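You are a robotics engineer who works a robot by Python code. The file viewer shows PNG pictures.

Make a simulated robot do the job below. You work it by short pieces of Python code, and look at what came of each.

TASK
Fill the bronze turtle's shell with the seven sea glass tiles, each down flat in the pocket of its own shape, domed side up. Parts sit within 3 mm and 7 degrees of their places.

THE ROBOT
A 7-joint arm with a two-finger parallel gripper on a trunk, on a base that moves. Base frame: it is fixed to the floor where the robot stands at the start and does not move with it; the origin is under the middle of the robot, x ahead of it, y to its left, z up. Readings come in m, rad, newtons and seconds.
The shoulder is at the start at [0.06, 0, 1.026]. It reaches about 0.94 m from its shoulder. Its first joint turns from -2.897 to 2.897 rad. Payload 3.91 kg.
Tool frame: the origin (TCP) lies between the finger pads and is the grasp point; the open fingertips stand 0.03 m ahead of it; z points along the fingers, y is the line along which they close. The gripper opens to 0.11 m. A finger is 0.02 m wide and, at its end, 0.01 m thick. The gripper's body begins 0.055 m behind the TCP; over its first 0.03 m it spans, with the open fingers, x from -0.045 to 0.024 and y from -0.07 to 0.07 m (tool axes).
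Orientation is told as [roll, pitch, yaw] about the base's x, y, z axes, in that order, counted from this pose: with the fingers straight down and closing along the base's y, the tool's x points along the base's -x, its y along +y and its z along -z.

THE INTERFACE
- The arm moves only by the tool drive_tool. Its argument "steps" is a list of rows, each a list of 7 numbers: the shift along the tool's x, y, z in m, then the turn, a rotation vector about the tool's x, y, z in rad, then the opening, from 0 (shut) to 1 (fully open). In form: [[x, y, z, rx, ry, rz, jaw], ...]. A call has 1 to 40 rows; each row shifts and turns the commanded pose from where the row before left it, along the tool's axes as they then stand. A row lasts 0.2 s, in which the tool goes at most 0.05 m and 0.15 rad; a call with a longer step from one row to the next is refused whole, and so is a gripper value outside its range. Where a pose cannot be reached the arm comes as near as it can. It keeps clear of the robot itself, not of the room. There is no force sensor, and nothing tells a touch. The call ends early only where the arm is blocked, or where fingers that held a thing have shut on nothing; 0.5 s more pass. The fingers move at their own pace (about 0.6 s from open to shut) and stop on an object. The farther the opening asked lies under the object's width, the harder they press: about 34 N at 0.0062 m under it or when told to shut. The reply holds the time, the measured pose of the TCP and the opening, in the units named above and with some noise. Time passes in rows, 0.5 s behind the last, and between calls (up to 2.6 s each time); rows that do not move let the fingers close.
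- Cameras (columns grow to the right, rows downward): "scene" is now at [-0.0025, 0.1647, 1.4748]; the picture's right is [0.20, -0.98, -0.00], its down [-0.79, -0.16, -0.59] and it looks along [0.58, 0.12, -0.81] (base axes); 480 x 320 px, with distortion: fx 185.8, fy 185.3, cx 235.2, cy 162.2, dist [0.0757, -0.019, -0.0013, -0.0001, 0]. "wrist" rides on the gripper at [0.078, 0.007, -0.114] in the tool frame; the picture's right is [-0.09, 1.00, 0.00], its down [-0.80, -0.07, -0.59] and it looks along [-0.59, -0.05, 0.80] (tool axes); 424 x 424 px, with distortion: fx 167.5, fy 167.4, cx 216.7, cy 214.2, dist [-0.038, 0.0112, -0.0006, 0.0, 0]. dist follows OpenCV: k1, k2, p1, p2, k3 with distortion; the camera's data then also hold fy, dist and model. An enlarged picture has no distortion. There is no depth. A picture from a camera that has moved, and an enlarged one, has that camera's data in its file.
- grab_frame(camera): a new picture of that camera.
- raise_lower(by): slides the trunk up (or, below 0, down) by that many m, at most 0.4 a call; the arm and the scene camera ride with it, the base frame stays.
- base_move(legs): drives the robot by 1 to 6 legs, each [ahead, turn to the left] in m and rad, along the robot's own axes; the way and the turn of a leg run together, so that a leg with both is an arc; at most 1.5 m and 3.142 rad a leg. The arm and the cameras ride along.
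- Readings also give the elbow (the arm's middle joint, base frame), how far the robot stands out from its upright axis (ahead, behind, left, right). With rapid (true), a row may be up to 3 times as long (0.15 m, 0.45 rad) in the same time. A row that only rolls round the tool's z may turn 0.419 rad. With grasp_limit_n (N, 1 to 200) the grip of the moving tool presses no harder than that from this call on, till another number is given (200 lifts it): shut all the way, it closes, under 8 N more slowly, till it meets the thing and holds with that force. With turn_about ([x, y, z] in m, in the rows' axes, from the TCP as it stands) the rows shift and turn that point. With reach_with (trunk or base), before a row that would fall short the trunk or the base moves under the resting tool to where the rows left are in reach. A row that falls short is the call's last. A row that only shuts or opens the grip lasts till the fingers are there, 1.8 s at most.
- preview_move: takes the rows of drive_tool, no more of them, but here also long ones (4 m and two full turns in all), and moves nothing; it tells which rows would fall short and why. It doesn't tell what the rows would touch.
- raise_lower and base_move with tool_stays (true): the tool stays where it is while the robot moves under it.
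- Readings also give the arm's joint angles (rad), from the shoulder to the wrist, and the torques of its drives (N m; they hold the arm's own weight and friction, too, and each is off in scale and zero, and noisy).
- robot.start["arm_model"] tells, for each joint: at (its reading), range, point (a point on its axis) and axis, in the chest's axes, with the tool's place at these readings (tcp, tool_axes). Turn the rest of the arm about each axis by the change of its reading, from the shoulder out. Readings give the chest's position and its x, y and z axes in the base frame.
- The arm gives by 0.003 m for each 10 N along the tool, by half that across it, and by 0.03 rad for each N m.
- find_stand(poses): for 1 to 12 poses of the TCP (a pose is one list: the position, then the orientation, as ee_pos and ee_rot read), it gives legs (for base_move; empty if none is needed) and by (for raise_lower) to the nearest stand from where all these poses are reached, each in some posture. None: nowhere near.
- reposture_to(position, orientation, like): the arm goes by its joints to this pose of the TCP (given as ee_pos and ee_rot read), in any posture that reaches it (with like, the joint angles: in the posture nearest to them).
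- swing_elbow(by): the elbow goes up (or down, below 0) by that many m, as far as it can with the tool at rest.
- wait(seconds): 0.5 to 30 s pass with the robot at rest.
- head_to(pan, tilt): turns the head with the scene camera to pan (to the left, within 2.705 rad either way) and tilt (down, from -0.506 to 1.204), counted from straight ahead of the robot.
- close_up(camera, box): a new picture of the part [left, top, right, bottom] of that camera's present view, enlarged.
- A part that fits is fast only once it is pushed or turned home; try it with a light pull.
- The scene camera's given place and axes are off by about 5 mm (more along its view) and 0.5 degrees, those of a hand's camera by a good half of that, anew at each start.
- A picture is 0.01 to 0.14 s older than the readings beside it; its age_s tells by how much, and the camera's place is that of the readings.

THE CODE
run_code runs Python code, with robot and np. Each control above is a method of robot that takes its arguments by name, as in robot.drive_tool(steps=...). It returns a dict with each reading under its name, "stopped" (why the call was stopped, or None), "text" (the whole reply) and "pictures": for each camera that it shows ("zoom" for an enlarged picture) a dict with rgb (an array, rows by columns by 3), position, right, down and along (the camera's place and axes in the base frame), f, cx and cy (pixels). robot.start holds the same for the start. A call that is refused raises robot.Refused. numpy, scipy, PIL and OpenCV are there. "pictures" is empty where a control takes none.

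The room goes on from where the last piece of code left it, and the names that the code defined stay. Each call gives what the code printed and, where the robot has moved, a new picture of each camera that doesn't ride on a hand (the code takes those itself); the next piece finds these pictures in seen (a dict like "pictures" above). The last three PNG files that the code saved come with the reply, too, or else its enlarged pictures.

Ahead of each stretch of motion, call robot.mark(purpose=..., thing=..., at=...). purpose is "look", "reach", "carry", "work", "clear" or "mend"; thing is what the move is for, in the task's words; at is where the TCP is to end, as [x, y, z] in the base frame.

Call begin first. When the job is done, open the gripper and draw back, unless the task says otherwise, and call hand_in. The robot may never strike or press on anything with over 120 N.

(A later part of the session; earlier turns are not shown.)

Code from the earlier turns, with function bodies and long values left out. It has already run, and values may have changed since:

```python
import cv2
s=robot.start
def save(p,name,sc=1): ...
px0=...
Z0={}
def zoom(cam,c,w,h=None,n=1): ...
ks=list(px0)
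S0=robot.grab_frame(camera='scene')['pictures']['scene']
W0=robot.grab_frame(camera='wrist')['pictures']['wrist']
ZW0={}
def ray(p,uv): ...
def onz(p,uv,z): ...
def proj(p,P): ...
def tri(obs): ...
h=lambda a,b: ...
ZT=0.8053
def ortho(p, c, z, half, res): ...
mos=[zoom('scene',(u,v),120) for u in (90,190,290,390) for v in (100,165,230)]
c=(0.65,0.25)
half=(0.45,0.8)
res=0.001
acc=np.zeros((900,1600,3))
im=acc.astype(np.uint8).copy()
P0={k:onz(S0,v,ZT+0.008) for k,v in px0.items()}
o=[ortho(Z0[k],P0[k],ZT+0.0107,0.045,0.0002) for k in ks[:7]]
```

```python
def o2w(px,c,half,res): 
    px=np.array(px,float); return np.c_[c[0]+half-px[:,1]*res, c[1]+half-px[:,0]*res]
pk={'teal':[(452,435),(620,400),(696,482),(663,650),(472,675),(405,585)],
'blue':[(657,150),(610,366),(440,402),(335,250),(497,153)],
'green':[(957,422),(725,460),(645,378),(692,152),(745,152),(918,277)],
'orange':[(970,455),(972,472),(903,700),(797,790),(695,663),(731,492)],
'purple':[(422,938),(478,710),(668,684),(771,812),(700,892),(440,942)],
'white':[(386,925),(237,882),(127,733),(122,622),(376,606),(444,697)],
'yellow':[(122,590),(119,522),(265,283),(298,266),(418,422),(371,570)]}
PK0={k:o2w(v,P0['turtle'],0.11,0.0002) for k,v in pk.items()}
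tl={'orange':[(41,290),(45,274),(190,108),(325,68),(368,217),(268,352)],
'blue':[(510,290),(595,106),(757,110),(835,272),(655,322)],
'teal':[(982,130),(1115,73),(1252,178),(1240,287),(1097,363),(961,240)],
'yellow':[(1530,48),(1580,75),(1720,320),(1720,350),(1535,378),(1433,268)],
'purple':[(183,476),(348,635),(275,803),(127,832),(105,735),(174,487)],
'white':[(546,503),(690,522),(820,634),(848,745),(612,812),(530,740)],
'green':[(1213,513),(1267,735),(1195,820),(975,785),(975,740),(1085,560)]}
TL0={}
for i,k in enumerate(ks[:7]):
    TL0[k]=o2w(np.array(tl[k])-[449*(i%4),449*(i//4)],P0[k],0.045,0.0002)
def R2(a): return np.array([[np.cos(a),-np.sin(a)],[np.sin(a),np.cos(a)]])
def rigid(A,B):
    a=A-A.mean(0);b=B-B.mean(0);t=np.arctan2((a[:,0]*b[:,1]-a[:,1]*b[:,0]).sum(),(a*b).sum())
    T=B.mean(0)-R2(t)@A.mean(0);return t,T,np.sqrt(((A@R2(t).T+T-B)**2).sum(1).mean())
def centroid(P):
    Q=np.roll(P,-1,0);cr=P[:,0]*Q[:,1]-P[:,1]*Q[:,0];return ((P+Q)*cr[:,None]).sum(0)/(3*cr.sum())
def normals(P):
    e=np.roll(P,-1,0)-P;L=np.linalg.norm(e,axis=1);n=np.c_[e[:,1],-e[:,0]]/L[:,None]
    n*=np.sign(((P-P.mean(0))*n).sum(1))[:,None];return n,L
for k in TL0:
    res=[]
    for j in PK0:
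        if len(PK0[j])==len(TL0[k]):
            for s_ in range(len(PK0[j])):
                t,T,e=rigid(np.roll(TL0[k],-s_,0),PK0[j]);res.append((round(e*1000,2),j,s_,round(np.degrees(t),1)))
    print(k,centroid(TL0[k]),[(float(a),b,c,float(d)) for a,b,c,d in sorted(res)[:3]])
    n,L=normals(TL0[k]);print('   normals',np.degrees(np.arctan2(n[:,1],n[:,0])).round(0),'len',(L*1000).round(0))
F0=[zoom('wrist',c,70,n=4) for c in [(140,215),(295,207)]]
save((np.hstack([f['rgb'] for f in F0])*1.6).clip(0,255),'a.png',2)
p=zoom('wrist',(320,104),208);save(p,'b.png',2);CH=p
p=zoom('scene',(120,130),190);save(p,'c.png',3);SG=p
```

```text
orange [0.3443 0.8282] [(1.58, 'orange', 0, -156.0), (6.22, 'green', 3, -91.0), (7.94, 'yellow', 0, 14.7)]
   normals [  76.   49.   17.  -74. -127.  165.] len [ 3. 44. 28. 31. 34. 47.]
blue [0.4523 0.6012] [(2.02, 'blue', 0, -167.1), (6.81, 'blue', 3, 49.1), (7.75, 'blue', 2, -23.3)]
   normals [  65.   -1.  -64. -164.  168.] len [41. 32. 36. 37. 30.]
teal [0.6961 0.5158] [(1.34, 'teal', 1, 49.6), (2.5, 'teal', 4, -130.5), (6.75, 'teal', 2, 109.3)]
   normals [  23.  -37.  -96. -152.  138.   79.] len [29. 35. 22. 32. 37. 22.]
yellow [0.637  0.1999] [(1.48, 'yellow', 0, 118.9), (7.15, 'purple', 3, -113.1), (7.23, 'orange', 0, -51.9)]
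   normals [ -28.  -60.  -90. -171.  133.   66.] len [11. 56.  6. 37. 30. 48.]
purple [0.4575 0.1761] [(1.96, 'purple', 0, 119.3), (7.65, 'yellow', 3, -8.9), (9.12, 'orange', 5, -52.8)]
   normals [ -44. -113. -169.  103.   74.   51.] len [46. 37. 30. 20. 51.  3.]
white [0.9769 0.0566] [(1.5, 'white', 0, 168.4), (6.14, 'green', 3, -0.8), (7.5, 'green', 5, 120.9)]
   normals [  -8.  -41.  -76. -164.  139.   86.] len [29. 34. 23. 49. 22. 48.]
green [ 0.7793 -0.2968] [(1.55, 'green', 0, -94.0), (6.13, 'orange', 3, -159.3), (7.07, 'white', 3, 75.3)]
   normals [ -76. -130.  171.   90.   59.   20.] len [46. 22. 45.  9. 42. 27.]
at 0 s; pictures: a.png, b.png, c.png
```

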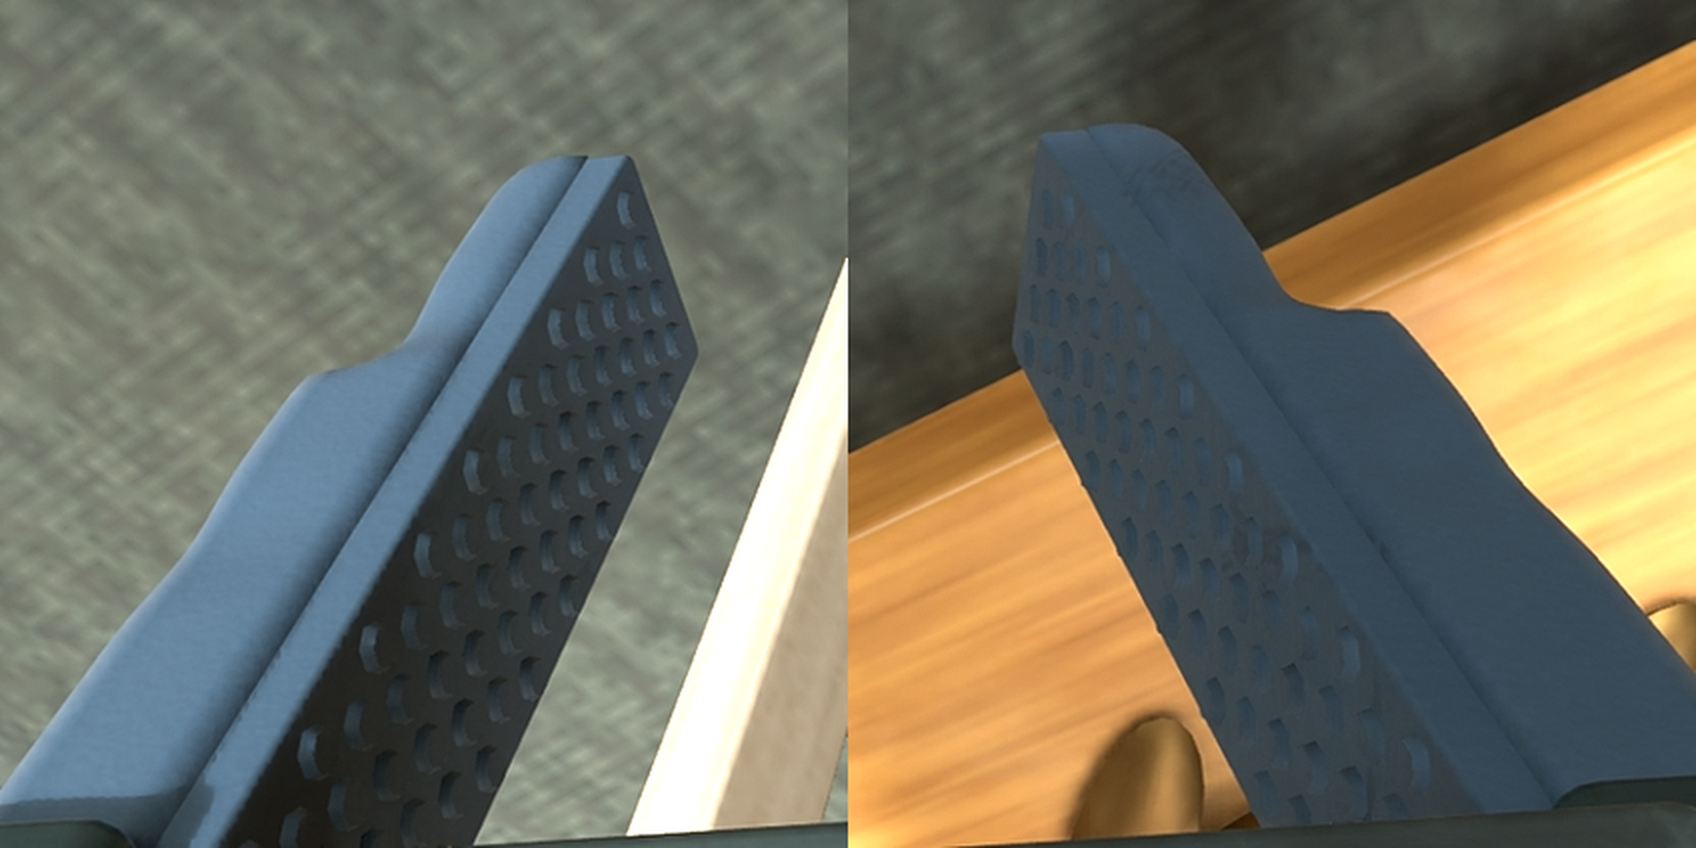

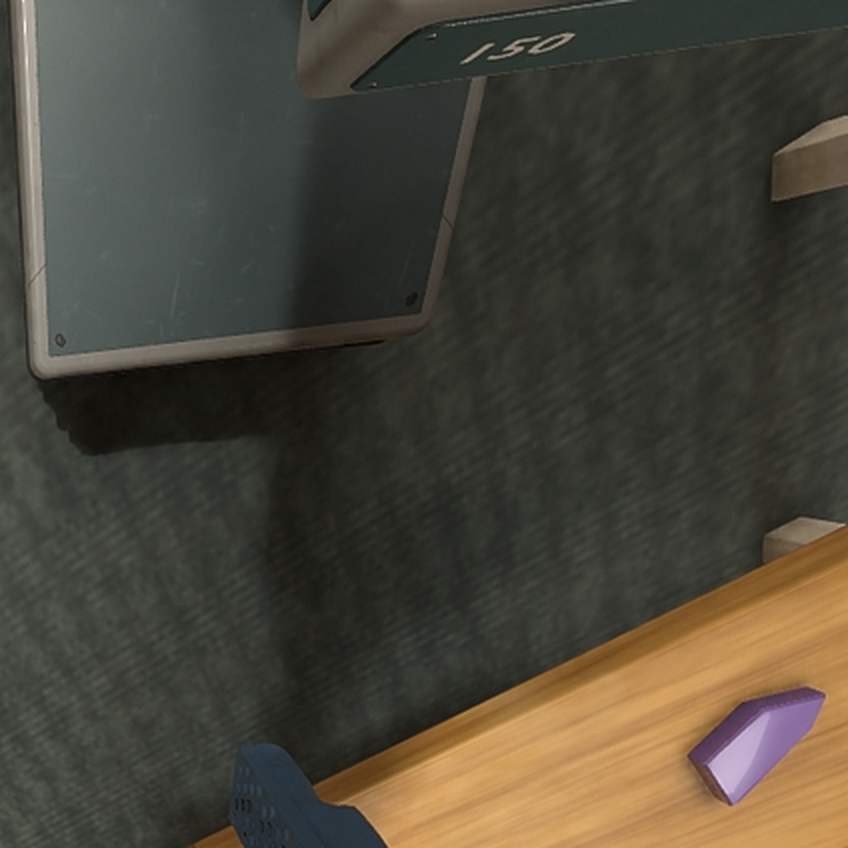

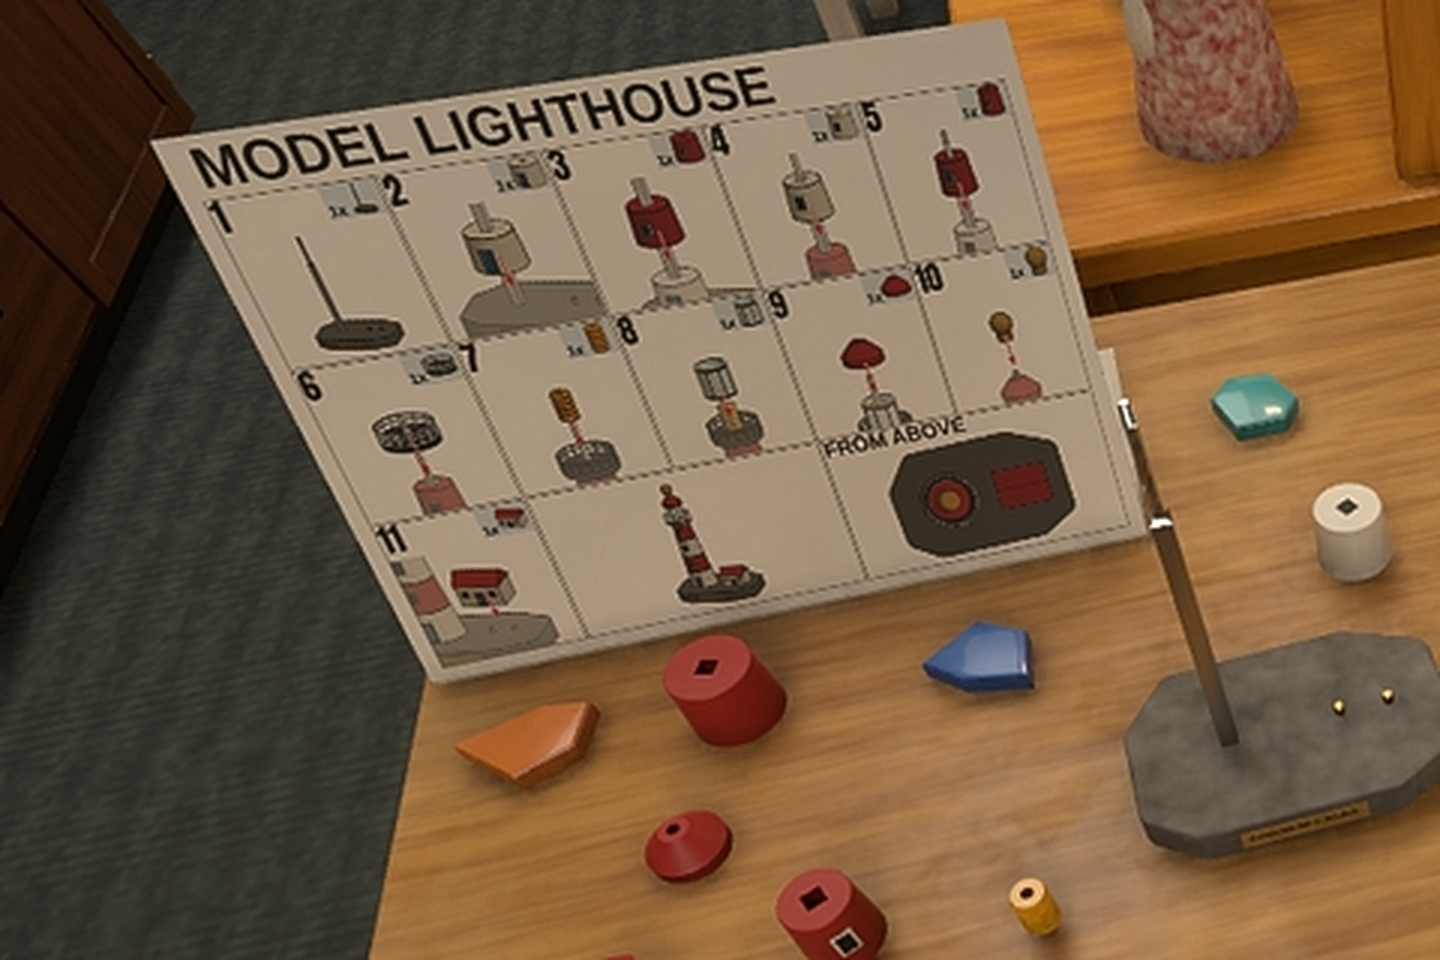

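```python
from scipy.spatial.transform import Rotation as Rot
RB=np.diag([-1.,1,-1])
def Rof(rpy): return Rot.from_euler('xyz',rpy).as_matrix()@RB
t3=lambda a,b:(a/3,b/3)
BL=onz(SG,t3(432,680),ZT+.004);BR=onz(SG,t3(1150,537),ZT+.004)
e=(BL-BR)/np.linalg.norm(BL-BR);print(BL,BR,e)
def onplane(p,uv,P,n):
    o,d=ray(p,uv);return o+d*((P-o)@n)/(d@n)
TLs=onplane(SG,t3(152,143),BL,e);TRs=onplane(SG,t3(1003,18),BR,e);print(TLs,TRs)
cs=[onz(S0,t3(*q),ZT) for q in [(190,722),(1285,424),(1043,229)]];print('table',cs)
ev=(cs[0]-cs[1])[:2];ev/=np.linalg.norm(ev);eu=np.array([ev[1],-ev[0]]);u0=cs[0][:2]@eu;print(eu,u0,np.degrees(np.arctan2(eu[1],eu[0])))
uvz=lambda P:np.array([P[:2]@eu-u0,P[:2]@ev,P[2]-ZT])
for P in (BL,BR,TLs,TRs):print('sign',uvz(P))
for k in P0:print(k,uvz(P0[k]))
rb=onz(SG,t3(1230,741),ZT+.02);print('rod',rb,uvz(rb),onplane(SG,t3(1126,402),rb,np.r_[eu,0]))
print('legs',[uvz(onz(S0,t3(*q),0)) for q in [(470,795),(1012,620)]])
for z in (0.866,0.84,0.8,0.75):print(z,'chest',onz(S0,t3(692,692),z),onz(S0,t3(880,733),z),onz(CH,h(305,95),z),onz(CH,h(847,27),z))
for z in (0.2,0.15,.1):print(z,'base',onz(CH,h(32,378),z),onz(CH,h(428,332),z))
R=Rof(s['ee_rot']);T=np.array(s['ee_pos'])
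for i,uv,y in [(0,h(628,156),-0.055),(0,h(699,352),-0.055),(1,h(1041-848,135),0.055),(1,h(1013-848,350),0.055)]:
    print(R.T@(onplane(F0[i],uv,T+R[:,1]*y,R[:,1])-T))
poses=[[*P0[k][:2],0.84,0,0,0.5] for k in P0]
print(robot.find_stand(poses=poses)['text'])
print(robot.find_stand(poses=[[*P0[k][:2],0.84,0,0,0.5] for k in P0 if k!='orange'])['text'])
print(robot.find_stand(poses=[[*P0[k][:2],0.84,0,0,0.5] for k in P0 if k not in('white','green')])['text'])
```

```text
[0.3741 0.9164 0.8093] [0.5664 0.5428 0.8093] [-0.4577  0.8891  0.    ]
[0.5021 0.9823 1.0689] [0.6622 0.5921 1.0901]
table [array([0.0538, 0.7497, 0.8053]), array([ 0.7665, -0.5839,  0.8053]), array([ 1.2874, -0.3113,  0.8053])]
[0.8819 0.4714] 0.40080505097842056 28.123015654300076
sign [0.3611 0.6318 0.004 ]
sign [0.3546 0.2117 0.004 ]
sign [0.5051 0.6296 0.2636]
sign [0.4624 0.2101 0.2848]
orange [0.292  0.5689 0.008 ]
blue [0.2797 0.3173 0.008 ]
teal [0.453 0.125 0.008]
yellow [ 0.2578 -0.1258  0.008 ]
purple [ 0.0848 -0.0622  0.008 ]
white [ 0.4847 -0.4105  0.008 ]
green [ 0.1495 -0.6285  0.008 ]
turtle [ 0.2114 -0.3213  0.008 ]
rod [0.414  0.4338 0.8253] [0.1688 0.1874 0.02  ] [0.4148 0.4324 1.0702]
legs [array([ 0.0249,  0.6025, -0.8053]), array([ 0.0307, -0.8364, -0.8053])]
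0.866 chest [0.1667 0.2132 0.866 ] [0.1661 0.0192 0.866 ] [ 0.1879 -0.1513  0.866 ] [0.1883 0.0062 0.866 ]
0.84 chest [0.1739 0.2153 0.84  ] [0.1733 0.013  0.84  ] [ 0.1826 -0.1428  0.84  ] [0.183  0.0281 0.84  ]
0.8 chest [0.185  0.2185 0.8   ] [0.1844 0.0035 0.8   ] [ 0.1744 -0.1298  0.8   ] [0.1748 0.0616 0.8   ]
0.75 chest [0.1989 0.2224 0.75  ] [ 0.1983 -0.0085  0.75  ] [ 0.1641 -0.1136  0.75  ] [0.1646 0.1036 0.75  ]
0.2 base [ 0.2492 -0.2147  0.2   ] [0.2468 0.2377 0.2   ]
0.15 base [ 0.2491 -0.2129  0.15  ] [0.2466 0.2628 0.15  ]
0.1 base [ 0.249  -0.2111  0.1   ] [0.2464 0.288  0.1   ]
[ 0.0061 -0.055   0.0241]
[-0.0133 -0.055   0.0248]
[0.0069 0.055  0.0232]
[-0.0121  0.055   0.023 ]
legs: None
by: None
legs: [[0.0, 0.197], [0.3824, 0.0], [0.0, 0.065]]
by: -0.3
legs: [[0.0, 1.107], [0.3354, 0.0], [0.0, -1.107]]
by: 0.1
at 0 s; pictures: scene
```

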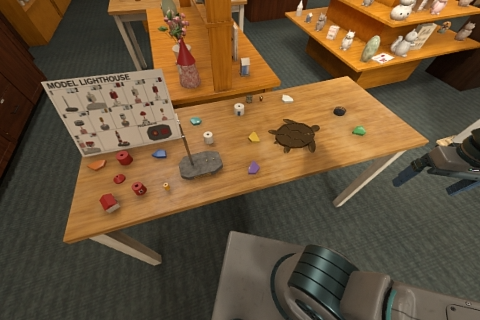

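```python
from scipy.optimize import least_squares
from scipy.ndimage import map_coordinates, gaussian_filter1d
def inset(P,c):
    n,L=normals(P);d=(n*P).sum(1)-c
    return np.array([np.linalg.solve(np.array([n[i-1],n[i]]),[d[i-1],d[i]]) for i in range(len(P))])
for k in PK0:
    print(k,[round(rigid(TL0[k] if k!='teal' else np.roll(TL0[k],-1,0),inset(PK0[k],c))[2]*1000,2) for c in (0.0008,0.001,0.0012,0.0015,0.0018)])
PK={k:v.copy() for k,v in PK0.items()}
TM={k:inset(v,0.0012) for k,v in PK.items()}
TP={k:rigid(TM[k],TL0[k] if k!='teal' else np.roll(TL0[k],-1,0))[:2] for k in TM}
# gripped edges (inner, outer)
GE={'orange':(4,1),'blue':(1,None),'yellow':(4,1),'purple':(1,4),'white':(4,1),'green':(1,4)}
for k,(i,j) in GE.items():
    P=TM[k];n,L=normals(P);y=n[i] if j is None else n[i]-n[j];y=y/np.linalg.norm(y);x=np.array([y[1],-y[0]]);c=centroid(P)
    Q=(P-c)@np.c_[x,y]*1000
    print(k,'ydir',np.degrees(np.arctan2(y[1],y[0])).round(1),'inner',Q[i].round(1),Q[(i+1)%len(P)].round(1),'outer',*( [Q[j].round(1),Q[(j+1)%len(P)].round(1)] if j is not None else [Q[4].round(1)]))
for uv in [(25,385),(416,375),(82,296),(355,285)]:
    print('body',R.T@(onplane(W0,uv,T+R[:,0]*0.024,R[:,0])-T))

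ST={'r':s,'cmdP':np.array(s['ee_pos']),'cmdR':Rof(s['ee_rot']),'jaw':1.0}
def Ryaw(d): return Rof([0,0,np.radians(d)])
def rows_from(poses,P,R):
    rows=[]
    for p,Rn,j in poses:
        rows.append([*map(float,R.T@(p-P)),*map(float,Rot.from_matrix(R.T@Rn).as_rotvec()),float(np.clip(j,0,1))]);P,R=p,Rn
    return rows
def path(wps,yaw0,vmax=0.045,wmax=0.14,blend=0.8,ramp=2.0):
    # wps: list of (xyz, yaw_deg, jaw); corners rounded, eased at both ends
    W=np.array([[*ST['cmdP'],yaw0,ST['jaw']]]+[[*p,y,j] for p,y,j in wps],float)
    cost=lambda D:np.maximum(np.linalg.norm(D[:,:3],axis=1)/vmax,np.abs(np.radians(D[:,3]))/wmax)+1e-9
    t=np.r_[0,np.cumsum(cost(np.diff(W,axis=0)))];tt=np.linspace(0,t[-1],2001)
    D=np.c_[tuple(np.interp(tt,t,W[:,i]) for i in range(5))]
    if len(wps)>1:
        E=np.vstack([2*D[0]-D[:0:-1],D,2*D[-1]-D[-2::-1]]);D=gaussian_filter1d(E,min(blend/t[-1]*2000,450),axis=0)[2000:4001]
    t=np.r_[0,np.cumsum(cost(np.diff(D,axis=0)))]
    n=max(2,int(np.ceil(t[-1])))
    while True:
        i=np.arange(n);v=np.minimum(1,np.minimum(i+1,n-i)/(ramp+1))
        if v.sum()>=t[-1]:break
        n+=1
    q=np.cumsum(v)/v.sum()*t[-1]
    O=np.c_[tuple(np.interp(q,t,D[:,i]) for i in range(5))]
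    return [(o[:3],Ryaw(o[3]),o[4]) for o in O]
ST['yaw']=0.0
def prev(wps,**kw):
    ps=path(wps,ST['yaw'],**kw);print(len(ps),'rows')
    if len(ps)>40: ps=ps[::-1][::2][::-1]
    r=robot.preview_move(steps=rows_from(ps,ST['cmdP'],ST['cmdR']));print(r['text']);return r
def report(r):
    print('t',r['time'],'stopped',r['stopped'],'pos',r['ee_pos'],'rot',np.degrees(r['ee_rot']).round(2),'open',r['opening'],'| err mm',((np.array(r['ee_pos'])-ST['cmdP'])*1000).round(1))
    print('  q',r['joint angles'],'tau',r['joint torques'],'elbow',r['elbow'],'chest',r['chest position'])
def go(wps,extra={},tail=[],**kw):
    ps=path(wps,ST['yaw'],**kw) if wps else []
    last=ps[-1] if ps else (ST['cmdP'],ST['cmdR'],ST['jaw'])
    ps+=[(last[0],last[1],j) for j in tail]
    assert len(ps)<=40,len(ps)
    r=robot.drive_tool(steps=rows_from(ps,ST['cmdP'],ST['cmdR']),**extra)
    ST.update(r=r,cmdP=ps[-1][0].copy(),cmdR=ps[-1][1],jaw=ps[-1][2])
    if wps:ST['yaw']=wps[-1][1]
    report(r)
    if r['stopped']:print(r['text'])
    return r
prev([([0.458,0.176,0.90],-19.5,0.62)])
```

```text
teal [np.float64(0.82), np.float64(0.81), np.float64(0.87), np.float64(1.05), np.float64(1.3)]
blue [np.float64(1.26), np.float64(1.14), np.float64(1.08), np.float64(1.1), np.float64(1.25)]
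green [np.float64(0.77), np.float64(0.65), np.float64(0.61), np.float64(0.72), np.float64(0.96)]
orange [np.float64(1.08), np.float64(1.06), np.float64(1.09), np.float64(1.24), np.float64(1.46)]
purple [np.float64(1.27), np.float64(1.16), np.float64(1.09), np.float64(1.08), np.float64(1.18)]
white [np.float64(1.07), np.float64(1.08), np.float64(1.14), np.float64(1.31), np.float64(1.55)]
yellow [np.float64(0.69), np.float64(0.57), np.float64(0.55), np.float64(0.69), np.float64(0.95)]
orange ydir 75.6 inner [-17.4  21.3] [16.1 22.8] outer [ 32.5 -20.5] [-14.5 -18.5]
blue ydir -168.0 inner [-14.9  22. ] [18.3 22. ] outer [ -2.5 -21.9]
yellow ydir -114.5 inner [-17.5  22.2] [11.9 25.8] outer [ 24.5 -21.6] [-30.4 -14.9]
purple ydir 9.3 inner [-17.4  22.4] [19.4 21.4] outer [ 19.3 -18.3] [-33.  -19.7]
white ydir -53.4 inner [-11.2  29.3] [10.3 29.3] outer [ 15.5 -23.5] [-20.8 -23.4]
green ydir 139.2 inner [-8.2 27.9] [13.4 26. ] outer [ 28. -19.] [-13.7 -22.6]
body [ 0.024  -0.0442 -0.1063]
body [ 0.024   0.047  -0.1058]
body [ 0.024  -0.0448 -0.0843]
body [ 0.024   0.0478 -0.0849]
13 rows
every row is in reach
at 0 s; pictures: scene
```

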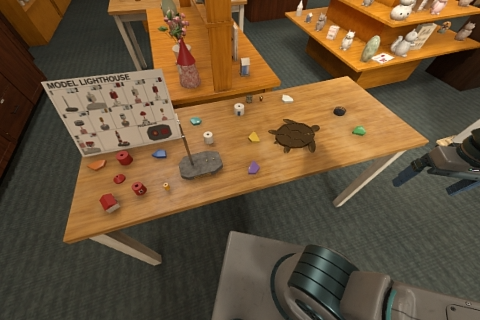

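```python
GX={'orange':-0.004,'blue':-0.001,'yellow':-0.007,'purple':0.004,'white':0.0,'green':0.005}
def gripframe(k):
    i,j=GE[k];P=TM[k];n,L=normals(P);y=n[i] if j is None else n[i]-n[j];y=y/np.linalg.norm(y);x=np.array([y[1],-y[0]]);c=centroid(P)+x*GX[k]
    B=np.vstack([np.linspace(P[a],P[(a+1)%len(P)],300) for a in range(len(P))]);Q=(B-c)@np.c_[x,y];Q=Q[np.abs(Q[:,0])<=0.01]
    lo,hi=Q[:,1].min(),Q[:,1].max()
    return c+y*(lo+hi)/2,np.degrees(np.arctan2(y[1],y[0]))-90,hi-lo
def near(a,ref,per=180): return ref+(a-ref+per/2)%per-per/2
def grasp_of(k,ref):
    c,a,w=gripframe(k);t,T=TP[k];return R2(t)@c+T,near(a+np.degrees(t),ref),w
g,a,w=grasp_of('purple',-20);print(g,a,w)
robot.mark(purpose='reach',thing='purple sea glass tile',at=[*map(float,g),0.838])
r=go([([*g,0.89],a,(w+0.022)/0.11)])
print(r['text'],list(r['pictures']))
def ext(p,r):
    R=Rof(r['ee_rot']);return R.T@(p['position']-np.array(r['ee_pos'])),R.T@np.c_[p['right'],p['down'],p['along']]
g1=robot.grab_frame(camera='wrist');print(g1['text'],g1.keys());W1=g1['pictures']['wrist']
print(ext(W0,s));print(ext(W1,r))
save(W1,'a.png',2)
```

```text
[0.4529 0.1763] -19.784902380797917 0.041082671307892865
t 3.1 stopped None pos [0.4543, 0.176, 0.8896] rot [ -0.34   0.06 -20.  ] open 0.0631 | err mm [ 1.4 -0.3 -0.4]
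  q [-2.719, -0.747, -2.037, 2.068, -0.88, 0.909, 1.539] tau [0.33, 15.26, 5.96, -4.4, -0.02, 0.0, 0.15] elbow [0.3199, -0.082, 1.2934] chest [-0.0008, 0.0014, 1.0259]
time: 3.1
ee_pos: [0.4543, 0.176, 0.8896]
ee_rot: [-0.006, 0.001, -0.349]
opening: 0.0631
joint angles: [-2.719, -0.747, -2.037, 2.068, -0.88, 0.909, 1.539]
joint torques: [0.33, 15.26, 5.96, -4.4, -0.02, 0.0, 0.15]
elbow: [0.3199, -0.082, 1.2934]
joints allow a turn about the tool's z of: [1.571, -4.887]
trunk travel left (down, up): [-0.471, 0.139]
robot x, y, heading: [0.0014, 0.0022, -0.001]
stands out: [0.507, 0.25, 0.258, 0.258]
chest position: [-0.0008, 0.0014, 1.0259]
chest axes: [[1.0, 0.0001, 0.0001], [-0.0001, 1.0, -0.0001], [-0.0001, 0.0001, 1.0]]
head pan, tilt: [0.197, 0.939] []
taken dict_keys(['stopped', 'text', 'taken', 'pictures'])
(array([ 0.0773,  0.0079, -0.1135]), array([[-0.0887, -0.8008, -0.5923],
       [ 0.996 , -0.0712, -0.0527],
       [-0.    , -0.5947,  0.8039]]))
(array([ 0.0791,  0.0074, -0.1143]), array([[-0.0865, -0.8024, -0.5904],
       [ 0.9963, -0.0694, -0.0518],
       [ 0.0005, -0.5926,  0.8054]]))
at 3 s; pictures: scene, a.png
```

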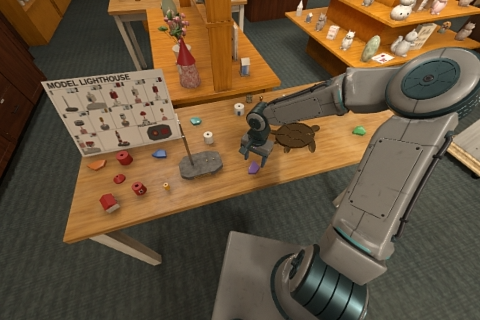

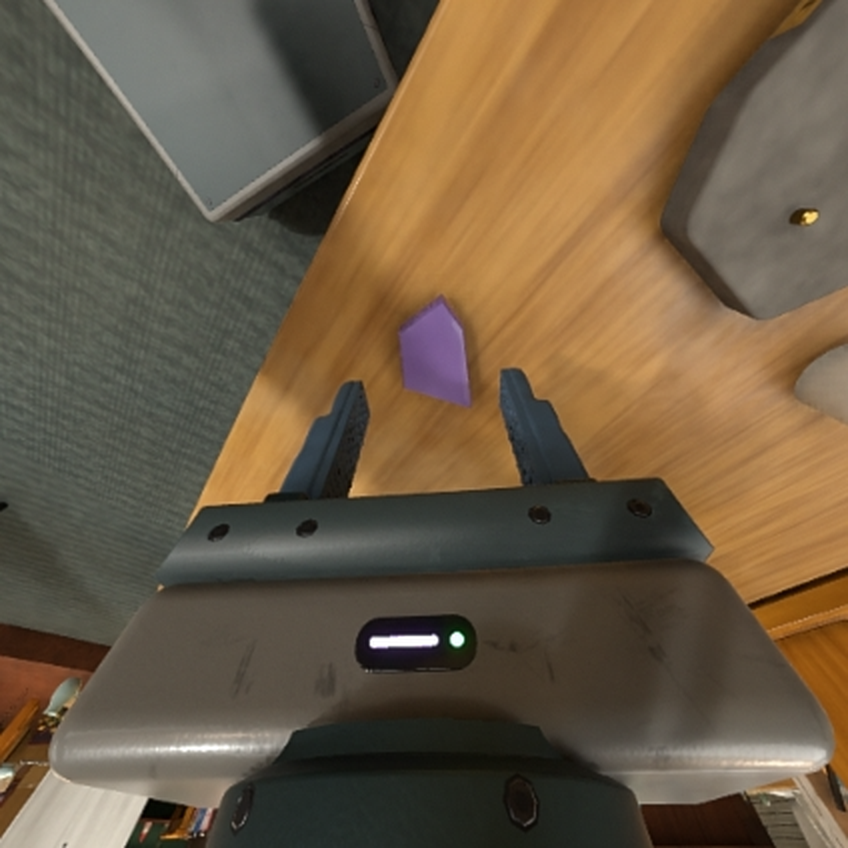

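```python
A1=zoom('wrist',(218,180),80,n=4)
F1=[zoom('wrist',c,70,n=4) for c in [(172,212),(262,208)]]
SF1=zoom('scene',(256,158),60,n=4)
save(A1,'a.png',2.5)
save((np.hstack([f['rgb'] for f in F1])*1.6).clip(0,255),'b.png',2)
save(SF1,'c.png',3)
```

```text
at 3 s; pictures: a.png, b.png, c.png
```

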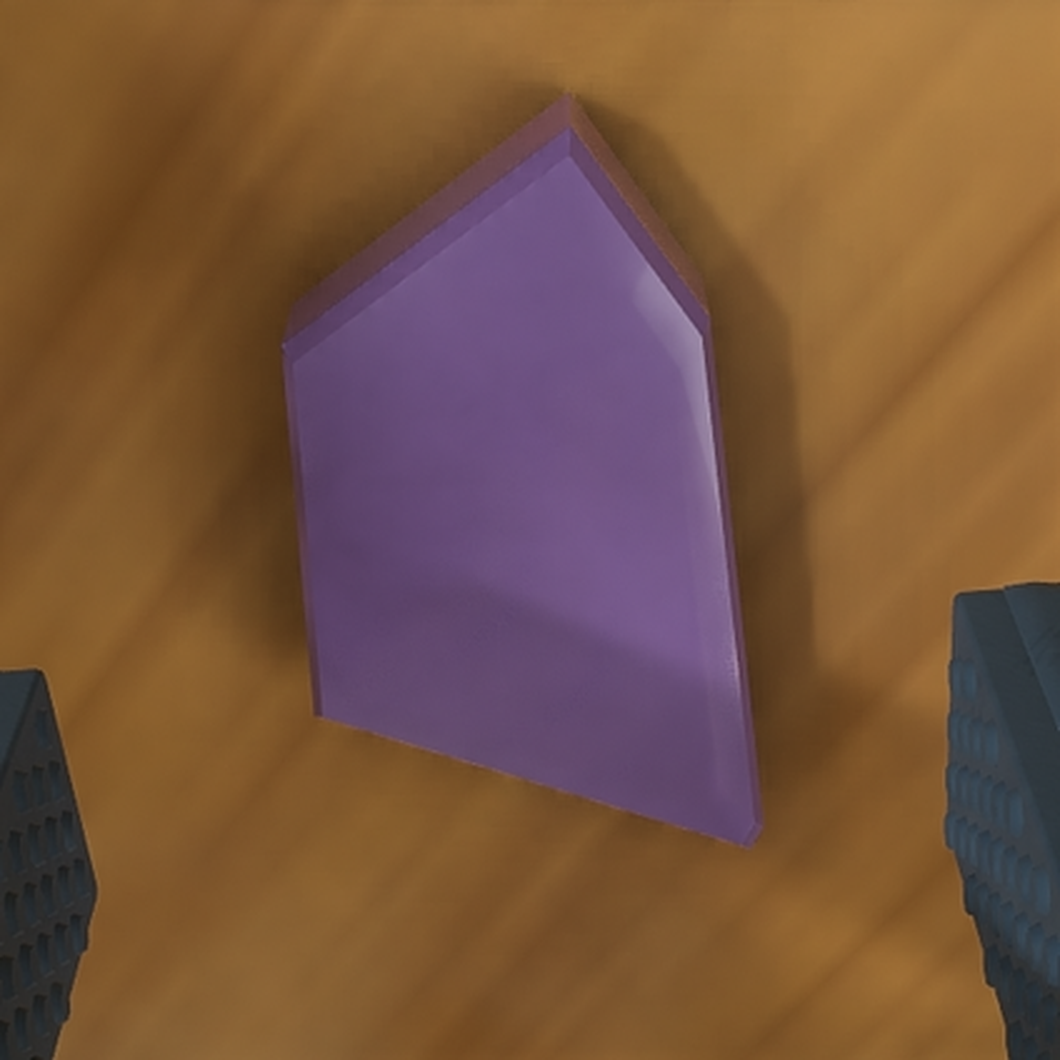

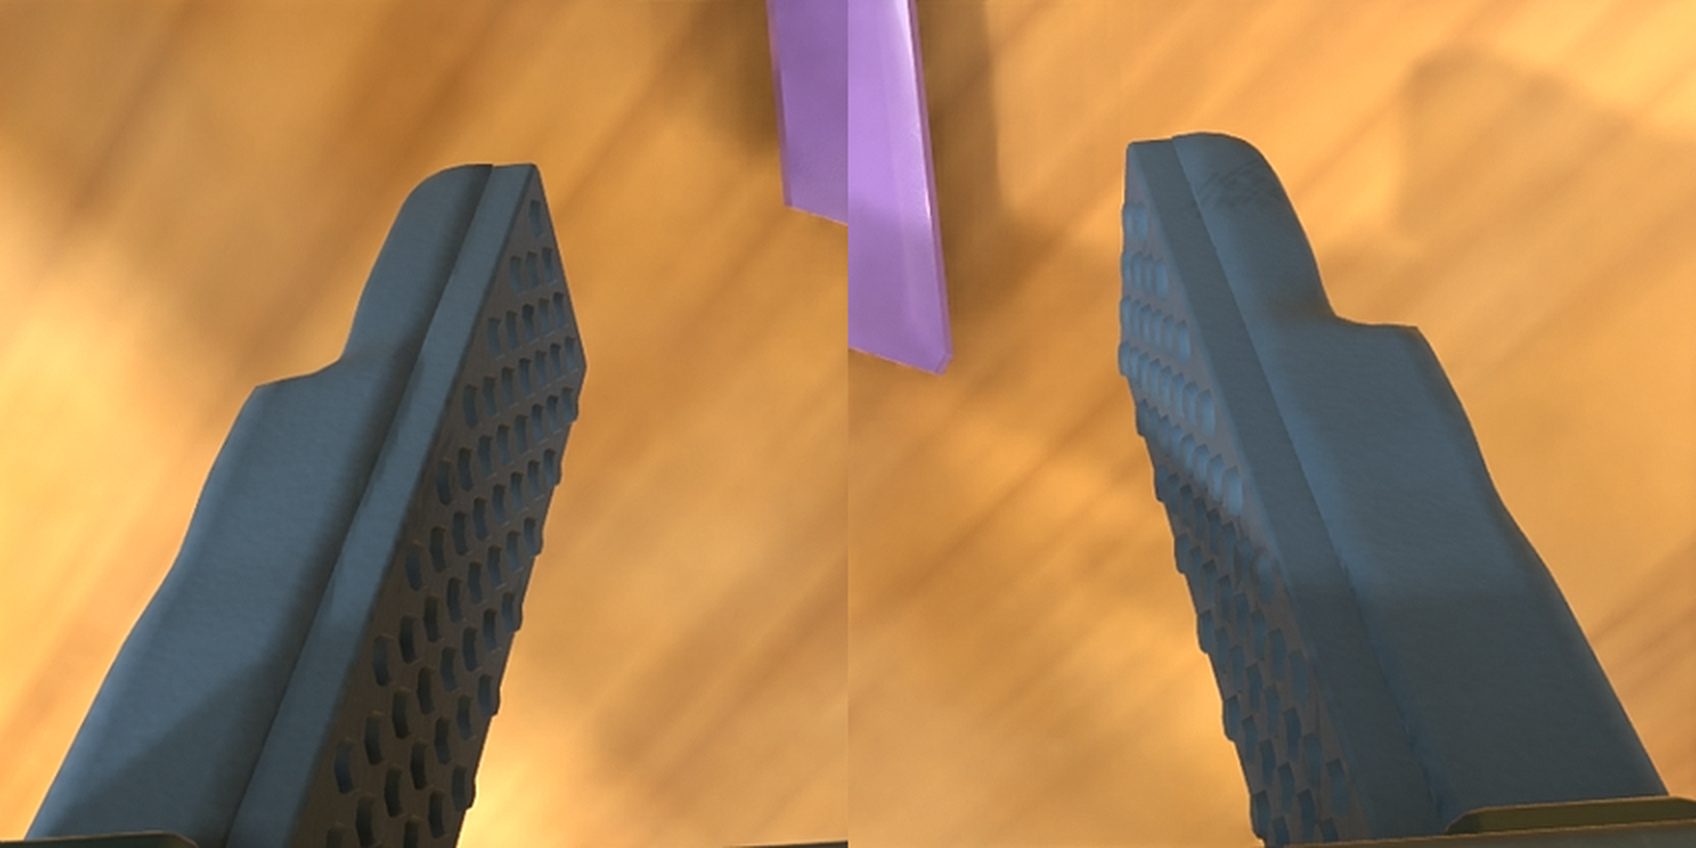

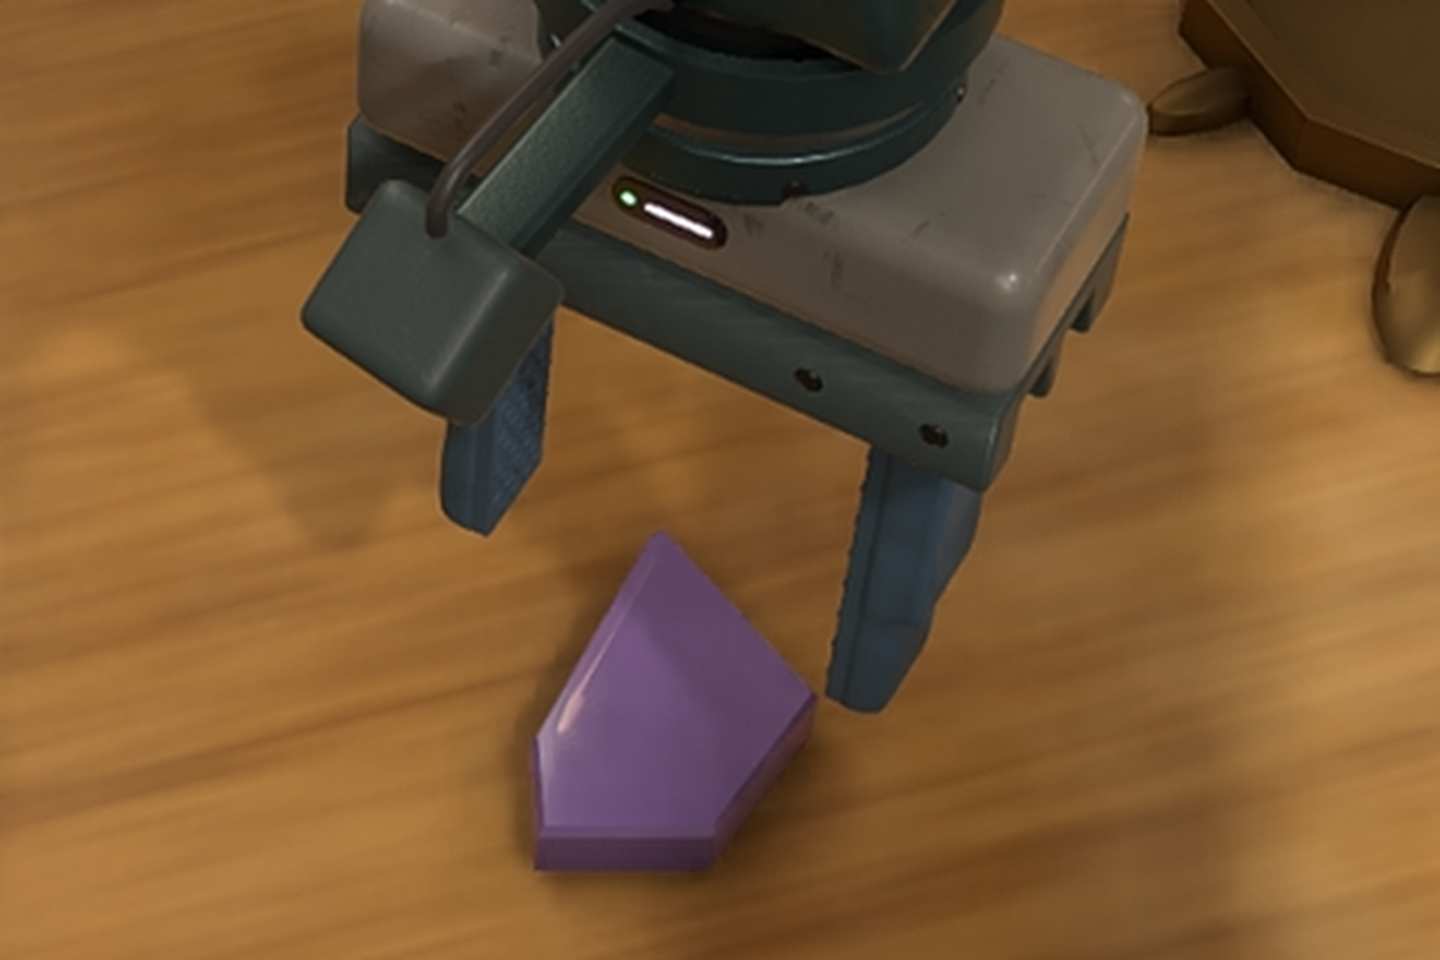

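```python
def camR(p):
    M=np.c_[p['right'],p['down'],p['along']];U,_,V=np.linalg.svd(M);return U@V
e0,e1=ext(W0,s),ext(W1,ST['r'])
EP=(e0[0]+e1[0])/2;U,_,V=np.linalg.svd(e0[1]+e1[1]);ER=U@V
def setcam(p,pos,Rc):
    q=dict(p);q.update(position=np.array(pos),right=Rc[:,0],down=Rc[:,1],along=Rc[:,2]);return q
d=(0.11-0.0631)/2
fo=[(0,h(628,156),h(536,164),-1),(0,h(699,352),h(587,367),-1),(1,h(1041-848,135),h(1129-848,143),1),(1,h(1013-848,350),h(1123-848,365),1),
    (0,h(588,156),h(492,165),-1),(1,h(1087-848,127),h(1172-848,137),1)]
for i,a0,a1,sg in fo:
    print(tri([(setcam(F0[i],EP-np.array([0,sg*d,0]),ER),a0),(setcam(F1[i],EP,ER),a1)]))
q=lambda a,b:((a+.5)/2.5-.5,(b+.5)/2.5-.5)
h=lambda a,b:((a+.5)/2-.5,(b+.5)/2-.5)
t3=lambda a,b:((a+.5)/3-.5,(b+.5)/3-.5)
pv=[((668,138),(328,490),(571,92)),((760,173),(330,453),(570,126)),((450,243),(524,454),(282,347)),((165,515),(640,297),(314,714)),((297,717),(467,115),(752,848))]
for w,s_,a1 in pv:
    print(tri([(ZW0['purple'],h(*w)),(A1,q(*a1))]),tri([(Z0['purple'],h(*s_)),(A1,q(*a1))]))
for i,a1,s_ in [(0,(536,164),(826,697)),(1,(1129-848,143),(488,536)),(1,(1123-848,365),(543,460))]:
    print('tip',tri([(F1[i],h(*a1)),(SF1,t3(*s_))]))
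print({a:b for a,b in SF1.items() if a!='rgb'})
print(onz(SF1,t3(536,869),ZT),onz(Z0['purple'],h(328,490),ZT))
```

```text
(array([ 0.0069, -0.032 ,  0.0244]), [0.0, 0.0])
(array([-0.0127, -0.0321,  0.0252]), [0.0, 0.0])
(array([0.0064, 0.0324, 0.0259]), [0.0, 0.0])
(array([-0.0133,  0.0325,  0.0257]), [0.0003, 0.0003])
(array([ 0.0064, -0.0359,  0.0258]), [0.0, 0.0])
(array([0.0074, 0.0354, 0.0247]), [0.0001, 0.0001])
(array([0.4293, 0.1929, 0.8075]), [0.0003, 0.0003]) (array([0.4317, 0.193 , 0.797 ]), [0.0012, 0.0012])
(array([0.4291, 0.1927, 0.8185]), [0.0002, 0.0002]) (array([0.4313, 0.1931, 0.8087]), [0.0014, 0.0014])
(array([0.4353, 0.1627, 0.8182]), [0.0004, 0.0004]) (array([0.4366, 0.1624, 0.8109]), [0.002, 0.002])
(array([0.4686, 0.1482, 0.8185]), [0.0001, 0.0001]) (array([0.4686, 0.1483, 0.8145]), [0.0021, 0.0021])
(array([0.5005, 0.1808, 0.8184]), [0.0001, 0.0001]) (array([0.502 , 0.1811, 0.8122]), [0.0024, 0.0024])
tip (array([0.4352, 0.1483, 0.8621]), [0.0021, 0.0021])
tip (array([0.4643, 0.2099, 0.8508]), [0.0015, 0.0015])
tip (array([0.4793, 0.2028, 0.8572]), [0.0022, 0.0022])
{'position': array([-0.0027,  0.165 ,  1.4745]), 'right': array([ 0.1961, -0.9806,  0.0002]), 'down': array([-0.7912, -0.1584, -0.5907]), 'along': array([ 0.5792,  0.1157, -0.8069]), 'f': 1484.6, 'cx': 74.6, 'cy': 193.2, 'age_s': 0.038}
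[0.4262 0.1942 0.8053] [0.4258 0.1938 0.8053]
at 3 s; pictures: none, as the robot has not moved
```

```python
print('bevel',tri([(ZW0['purple'],h(757,191)),(A1,q(571,156))]),tri([(ZW0['purple'],h(467,261)),(A1,q(293,362))]))
TIP=np.array([-0.003,0.0002,0.0255]);HW=0.011;ZW=0.8075
def toolpose(p):
    R=camR(p)@ER.T;return p['position']-R@EP,R
def yawof(R): return np.degrees(Rot.from_matrix(R@RB.T).as_euler('xyz'))
def edgepts(p,A,B,r,nch=5,trim=0.12,mode='grad'):
    a,b=proj(p,np.array([A,B]));L=np.linalg.norm(b-a);t=(b-a)/L;n=np.array([t[1],-t[0]]);im=p['rgb'];out=[]
    nch=int(np.clip(L/14,1,nch));ss=np.arange(-r-3,r+3.01,0.25)
    for c in range(nch):
        f=trim+(1-2*trim)*(c+np.linspace(0,1,12))/nch
        G=a+f[:,None,None]*(b-a)+ss[None,:,None]*n
        if G.min()<1 or G[...,0].max()>im.shape[1]-2 or G[...,1].max()>im.shape[0]-2:continue
        pr=np.stack([map_coordinates(im[...,ch],[G[...,1],G[...,0]],order=1).mean(0) for ch in range(3)],1)
        if mode=='grad': gr=np.linalg.norm(gaussian_filter1d(pr,3,axis=0,order=1),axis=1)
        else: gr=-gaussian_filter1d(pr.mean(1),4,order=2)
        gr=gr*np.exp(-0.5*(ss/(1.3*r))**2);gr[np.abs(ss)>r]=-1e9;i=gr.argmax()
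        if abs(ss[i])<r-0.2:out.append(a+f.mean()*(b-a)+ss[i]*n)
    return out
def tilesegs(P3,up,C,both=True):
    # P3 bottom polygon, returns (edge index, height)
    S=[];m=P3.mean(0)
    for i in range(len(P3)):
        a,b=P3[i],P3[(i+1)%len(P3)]
        if np.linalg.norm(b-a)<0.005:continue
        n=np.cross(b-a,up);n/=np.linalg.norm(n);n*=np.sign(n@(a-m));tn=((C-a)@n)/((C-a)@up)
        if tn>0.0:
            S.append((i,0.0))
            if both and tn>0.2:S.append((i,HW))
        elif tn>-0.85:S.append((i,HW))
    return S
def ldist(p,A,B,pts):
    a,b=proj(p,np.array([A,B]));t=(b-a)/np.linalg.norm(b-a);return (np.array(pts)-a)@np.array([t[1],-t[0]])
def tile3(k,x):
    # x: theta, cx, cy, z, tiltx, tilty ; about the model centroid
    c=centroid(TM[k]);Rm=Rot.from_rotvec([x[4],x[5],0]).as_matrix()@Rot.from_rotvec([0,0,x[0]]).as_matrix()
    return np.c_[TM[k]-c,np.zeros(len(TM[k]))]@Rm.T+x[1:4],Rm[:,2]
def fit_tile(k,ps,x,free=(0,1,2),rs=(14,8,4,3,2.5),skip=()):
    x=np.array(x,float);free=list(free)
    for it,r in enumerate(rs):
        P3,up=tile3(k,x);obs=[];N=len(P3)
        for p in ps:
            for i,hh in tilesegs(P3,up,p['position'],both=r<5):
                if (i,hh) in skip:continue
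                pts=edgepts(p,P3[i]+up*hh,P3[(i+1)%N]+up*hh,r)
                if pts:obs.append((p,i,hh,pts))
        def f(v):
            y=x.copy();y[free]=v;P3,up=tile3(k,y)
            return np.concatenate([ldist(p,P3[i]+up*hh,P3[(i+1)%N]+up*hh,pts) for p,i,hh,pts in obs])
        o=least_squares(f,x[free],loss='soft_l1',f_scale=max(0.5,r/5),x_scale=np.array([.03,.001,.001,.001,.03,.03])[free]);x[free]=o.x
    return x,obs,np.sqrt((o.fun**2).mean())
def overlay(p,segs,pts=[],sc=2.5,gain=1.0,name='a.png',segs2=[]):
    im=cv2.resize((p['rgb']*gain).clip(0,255).astype(np.uint8),None,fx=sc,fy=sc,interpolation=cv2.INTER_CUBIC)
    u=lambda v:tuple(np.round(((v+.5)*sc-.5)*16).astype(int).tolist())
    for S,col in((segs,(0,255,0)),(segs2,(0,255,255))):
        for A,B in S:
            a,b=proj(p,np.array([A,B]));cv2.line(im,u(a),u(b),col,1,cv2.LINE_AA,4)
    for v in pts:cv2.circle(im,u(v),32,(255,0,0),-1,cv2.LINE_AA,4)
    if name:save(im,name)
    return im
def show_tile(k,p,x,obs,**kw):
    P3,up=tile3(k,x);N=len(P3)
    return overlay(p,[(P3[i]+up*hh,P3[(i+1)%N]+up*hh) for i,hh in tilesegs(P3,up,p['position'])],[v for o in obs if o[0] is p for v in o[3]],**kw)
def x_of(k,z): t,T=TP[k];return np.array([t,*(R2(t)@centroid(TM[k])+T),z,0,0])
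k='purple';x0=x_of(k,ZW);x0[1:3]+=[0.003,-0.001]
x,obs,e=fit_tile(k,[A1],x0);print(x,e);show_tile(k,A1,x,obs)
print(fit_tile(k,[A1],x,free=(0,1,2,3),rs=(4,3))[::2])
P,R=toolpose(A1);print(P,yawof(R),ST['cmdP'],ST['yaw'])
```

```text
bevel (array([0.4308, 0.192 , 0.8199]), [0.0003, 0.0003]) (array([0.4365, 0.1634, 0.8204]), [0.0002, 0.0002])
[-2.0465  0.4612  0.1741  0.8075  0.      0.    ] 0.7926118087621778
(array([-2.053 ,  0.4619,  0.1738,  0.8046,  0.    ,  0.    ]), np.float64(1.0959270368028657))
[0.4532 0.1762 0.8899] [ -0.3526   0.1309 -19.9371] [0.4529 0.1763 0.89  ] -19.784902380797917
at 3 s; pictures: a.png
```

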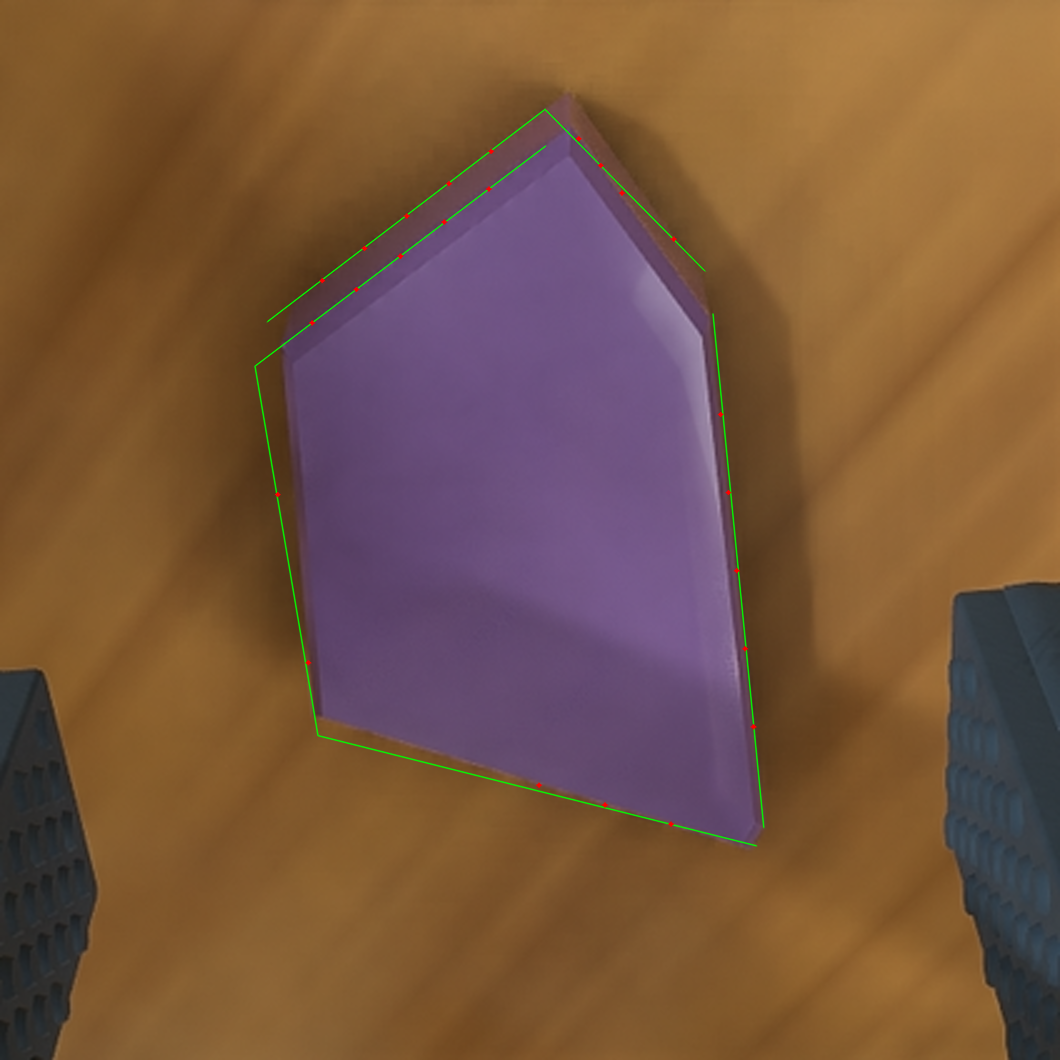

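```python
for k in TM:
    t,T=TP[k];L=TL0[k] if k!='teal' else np.roll(TL0[k],-1,0);TM[k]=(L-T)@R2(t)
def fit_shape(k,ps,x,rs=(5,3,2.5),skip=()):
    P3,up=tile3(k,x);P3o=P3.copy();N=len(P3)
    for r in rs:
        obs=[]
        for p in ps:
            for i,hh in tilesegs(P3,up,p['position']):
                if (i,hh) in skip:continue
                pts=edgepts(p,P3[i]+up*hh,P3[(i+1)%N]+up*hh,r,nch=7,trim=0.08)
                if pts:obs.append((p,i,hh,pts))
        def f(v):
            Q=np.c_[v.reshape(-1,2),P3[:,2]]
            return np.concatenate([ldist(p,Q[i]+up*hh,Q[(i+1)%N]+up*hh,pts) for p,i,hh,pts in obs]+[(Q-P3o)[:,:2].ravel()*500])
        o=least_squares(f,P3[:,:2].ravel(),loss='soft_l1',f_scale=0.5,x_scale=0.001);P3[:,:2]=o.x.reshape(-1,2)
    return P3[:,:2].copy(),obs,np.sqrt((o.fun**2).mean())
def adopt(k,Q):
    t,T,e=rigid(TM[k],Q);TM[k]=(Q-T)@R2(t);TP[k]=(t,T);return e
def area(P):Q=np.roll(P,-1,0);return abs((P[:,0]*Q[:,1]-P[:,1]*Q[:,0]).sum())/2
ims=[];TS={}
for k in ks[:7]:
    Q,obs,e=fit_shape(k,[Z0[k]],x_of(k,ZT),rs=(2.5,2));TS[k]=Q;print(k,e,adopt(k,Q),area(Q)**.5)
    ims.append(show_tile(k,Z0[k],x_of(k,ZT),obs,sc=1.5,name=None)[60:420,130:570])
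ims.append(ims[0]*0);save(np.vstack([np.hstack(ims[:4]),np.hstack(ims[4:])]),'b.png')
TPS=dict(TP)
k='purple';x0=x_of(k,ZW);x0[1:3]+=[0.003,-0.001]
x,obs,e=fit_tile(k,[A1],x0);print(x,e)
print(fit_tile(k,[A1],x,free=(0,1,2,3),rs=(4,3))[::2])
Q,obs,e=fit_shape(k,[A1],x);print(e,adopt(k,Q),area(Q)**.5);show_tile(k,A1,x_of(k,ZW),obs)
print(grasp_of(k,-20))
```

```text
orange 0.2717919119314128 0.000271182855138995 0.04664138530055998
blue 0.20601652551523392 0.0005028637168630749 0.044728784519583044
teal 0.14030771352452692 0.0003410544716701187 0.04745128223952202
yellow 0.18780416855263443 0.00037940529411473374 0.0469485164365411
purple 0.17723396518473955 0.0005049755785110444 0.04590721204089458
white 0.22451163136756858 0.00044427061554032534 0.053000649147734794
green 0.3798278074573191 0.0006297592467362506 0.0490807784983365
[-2.0635  0.4615  0.1743  0.8075  0.      0.    ] 0.9424977316132097
(array([-2.0759,  0.4621,  0.1738,  0.805 ,  0.    ,  0.    ]), np.float64(0.5651181830065557))
0.37343465500553025 0.000445334286932246 0.0453622492663121
(array([0.457, 0.174]), np.float64(-19.054500575799665), np.float64(0.03973949030763933))
at 3 s; pictures: b.png, a.png
```

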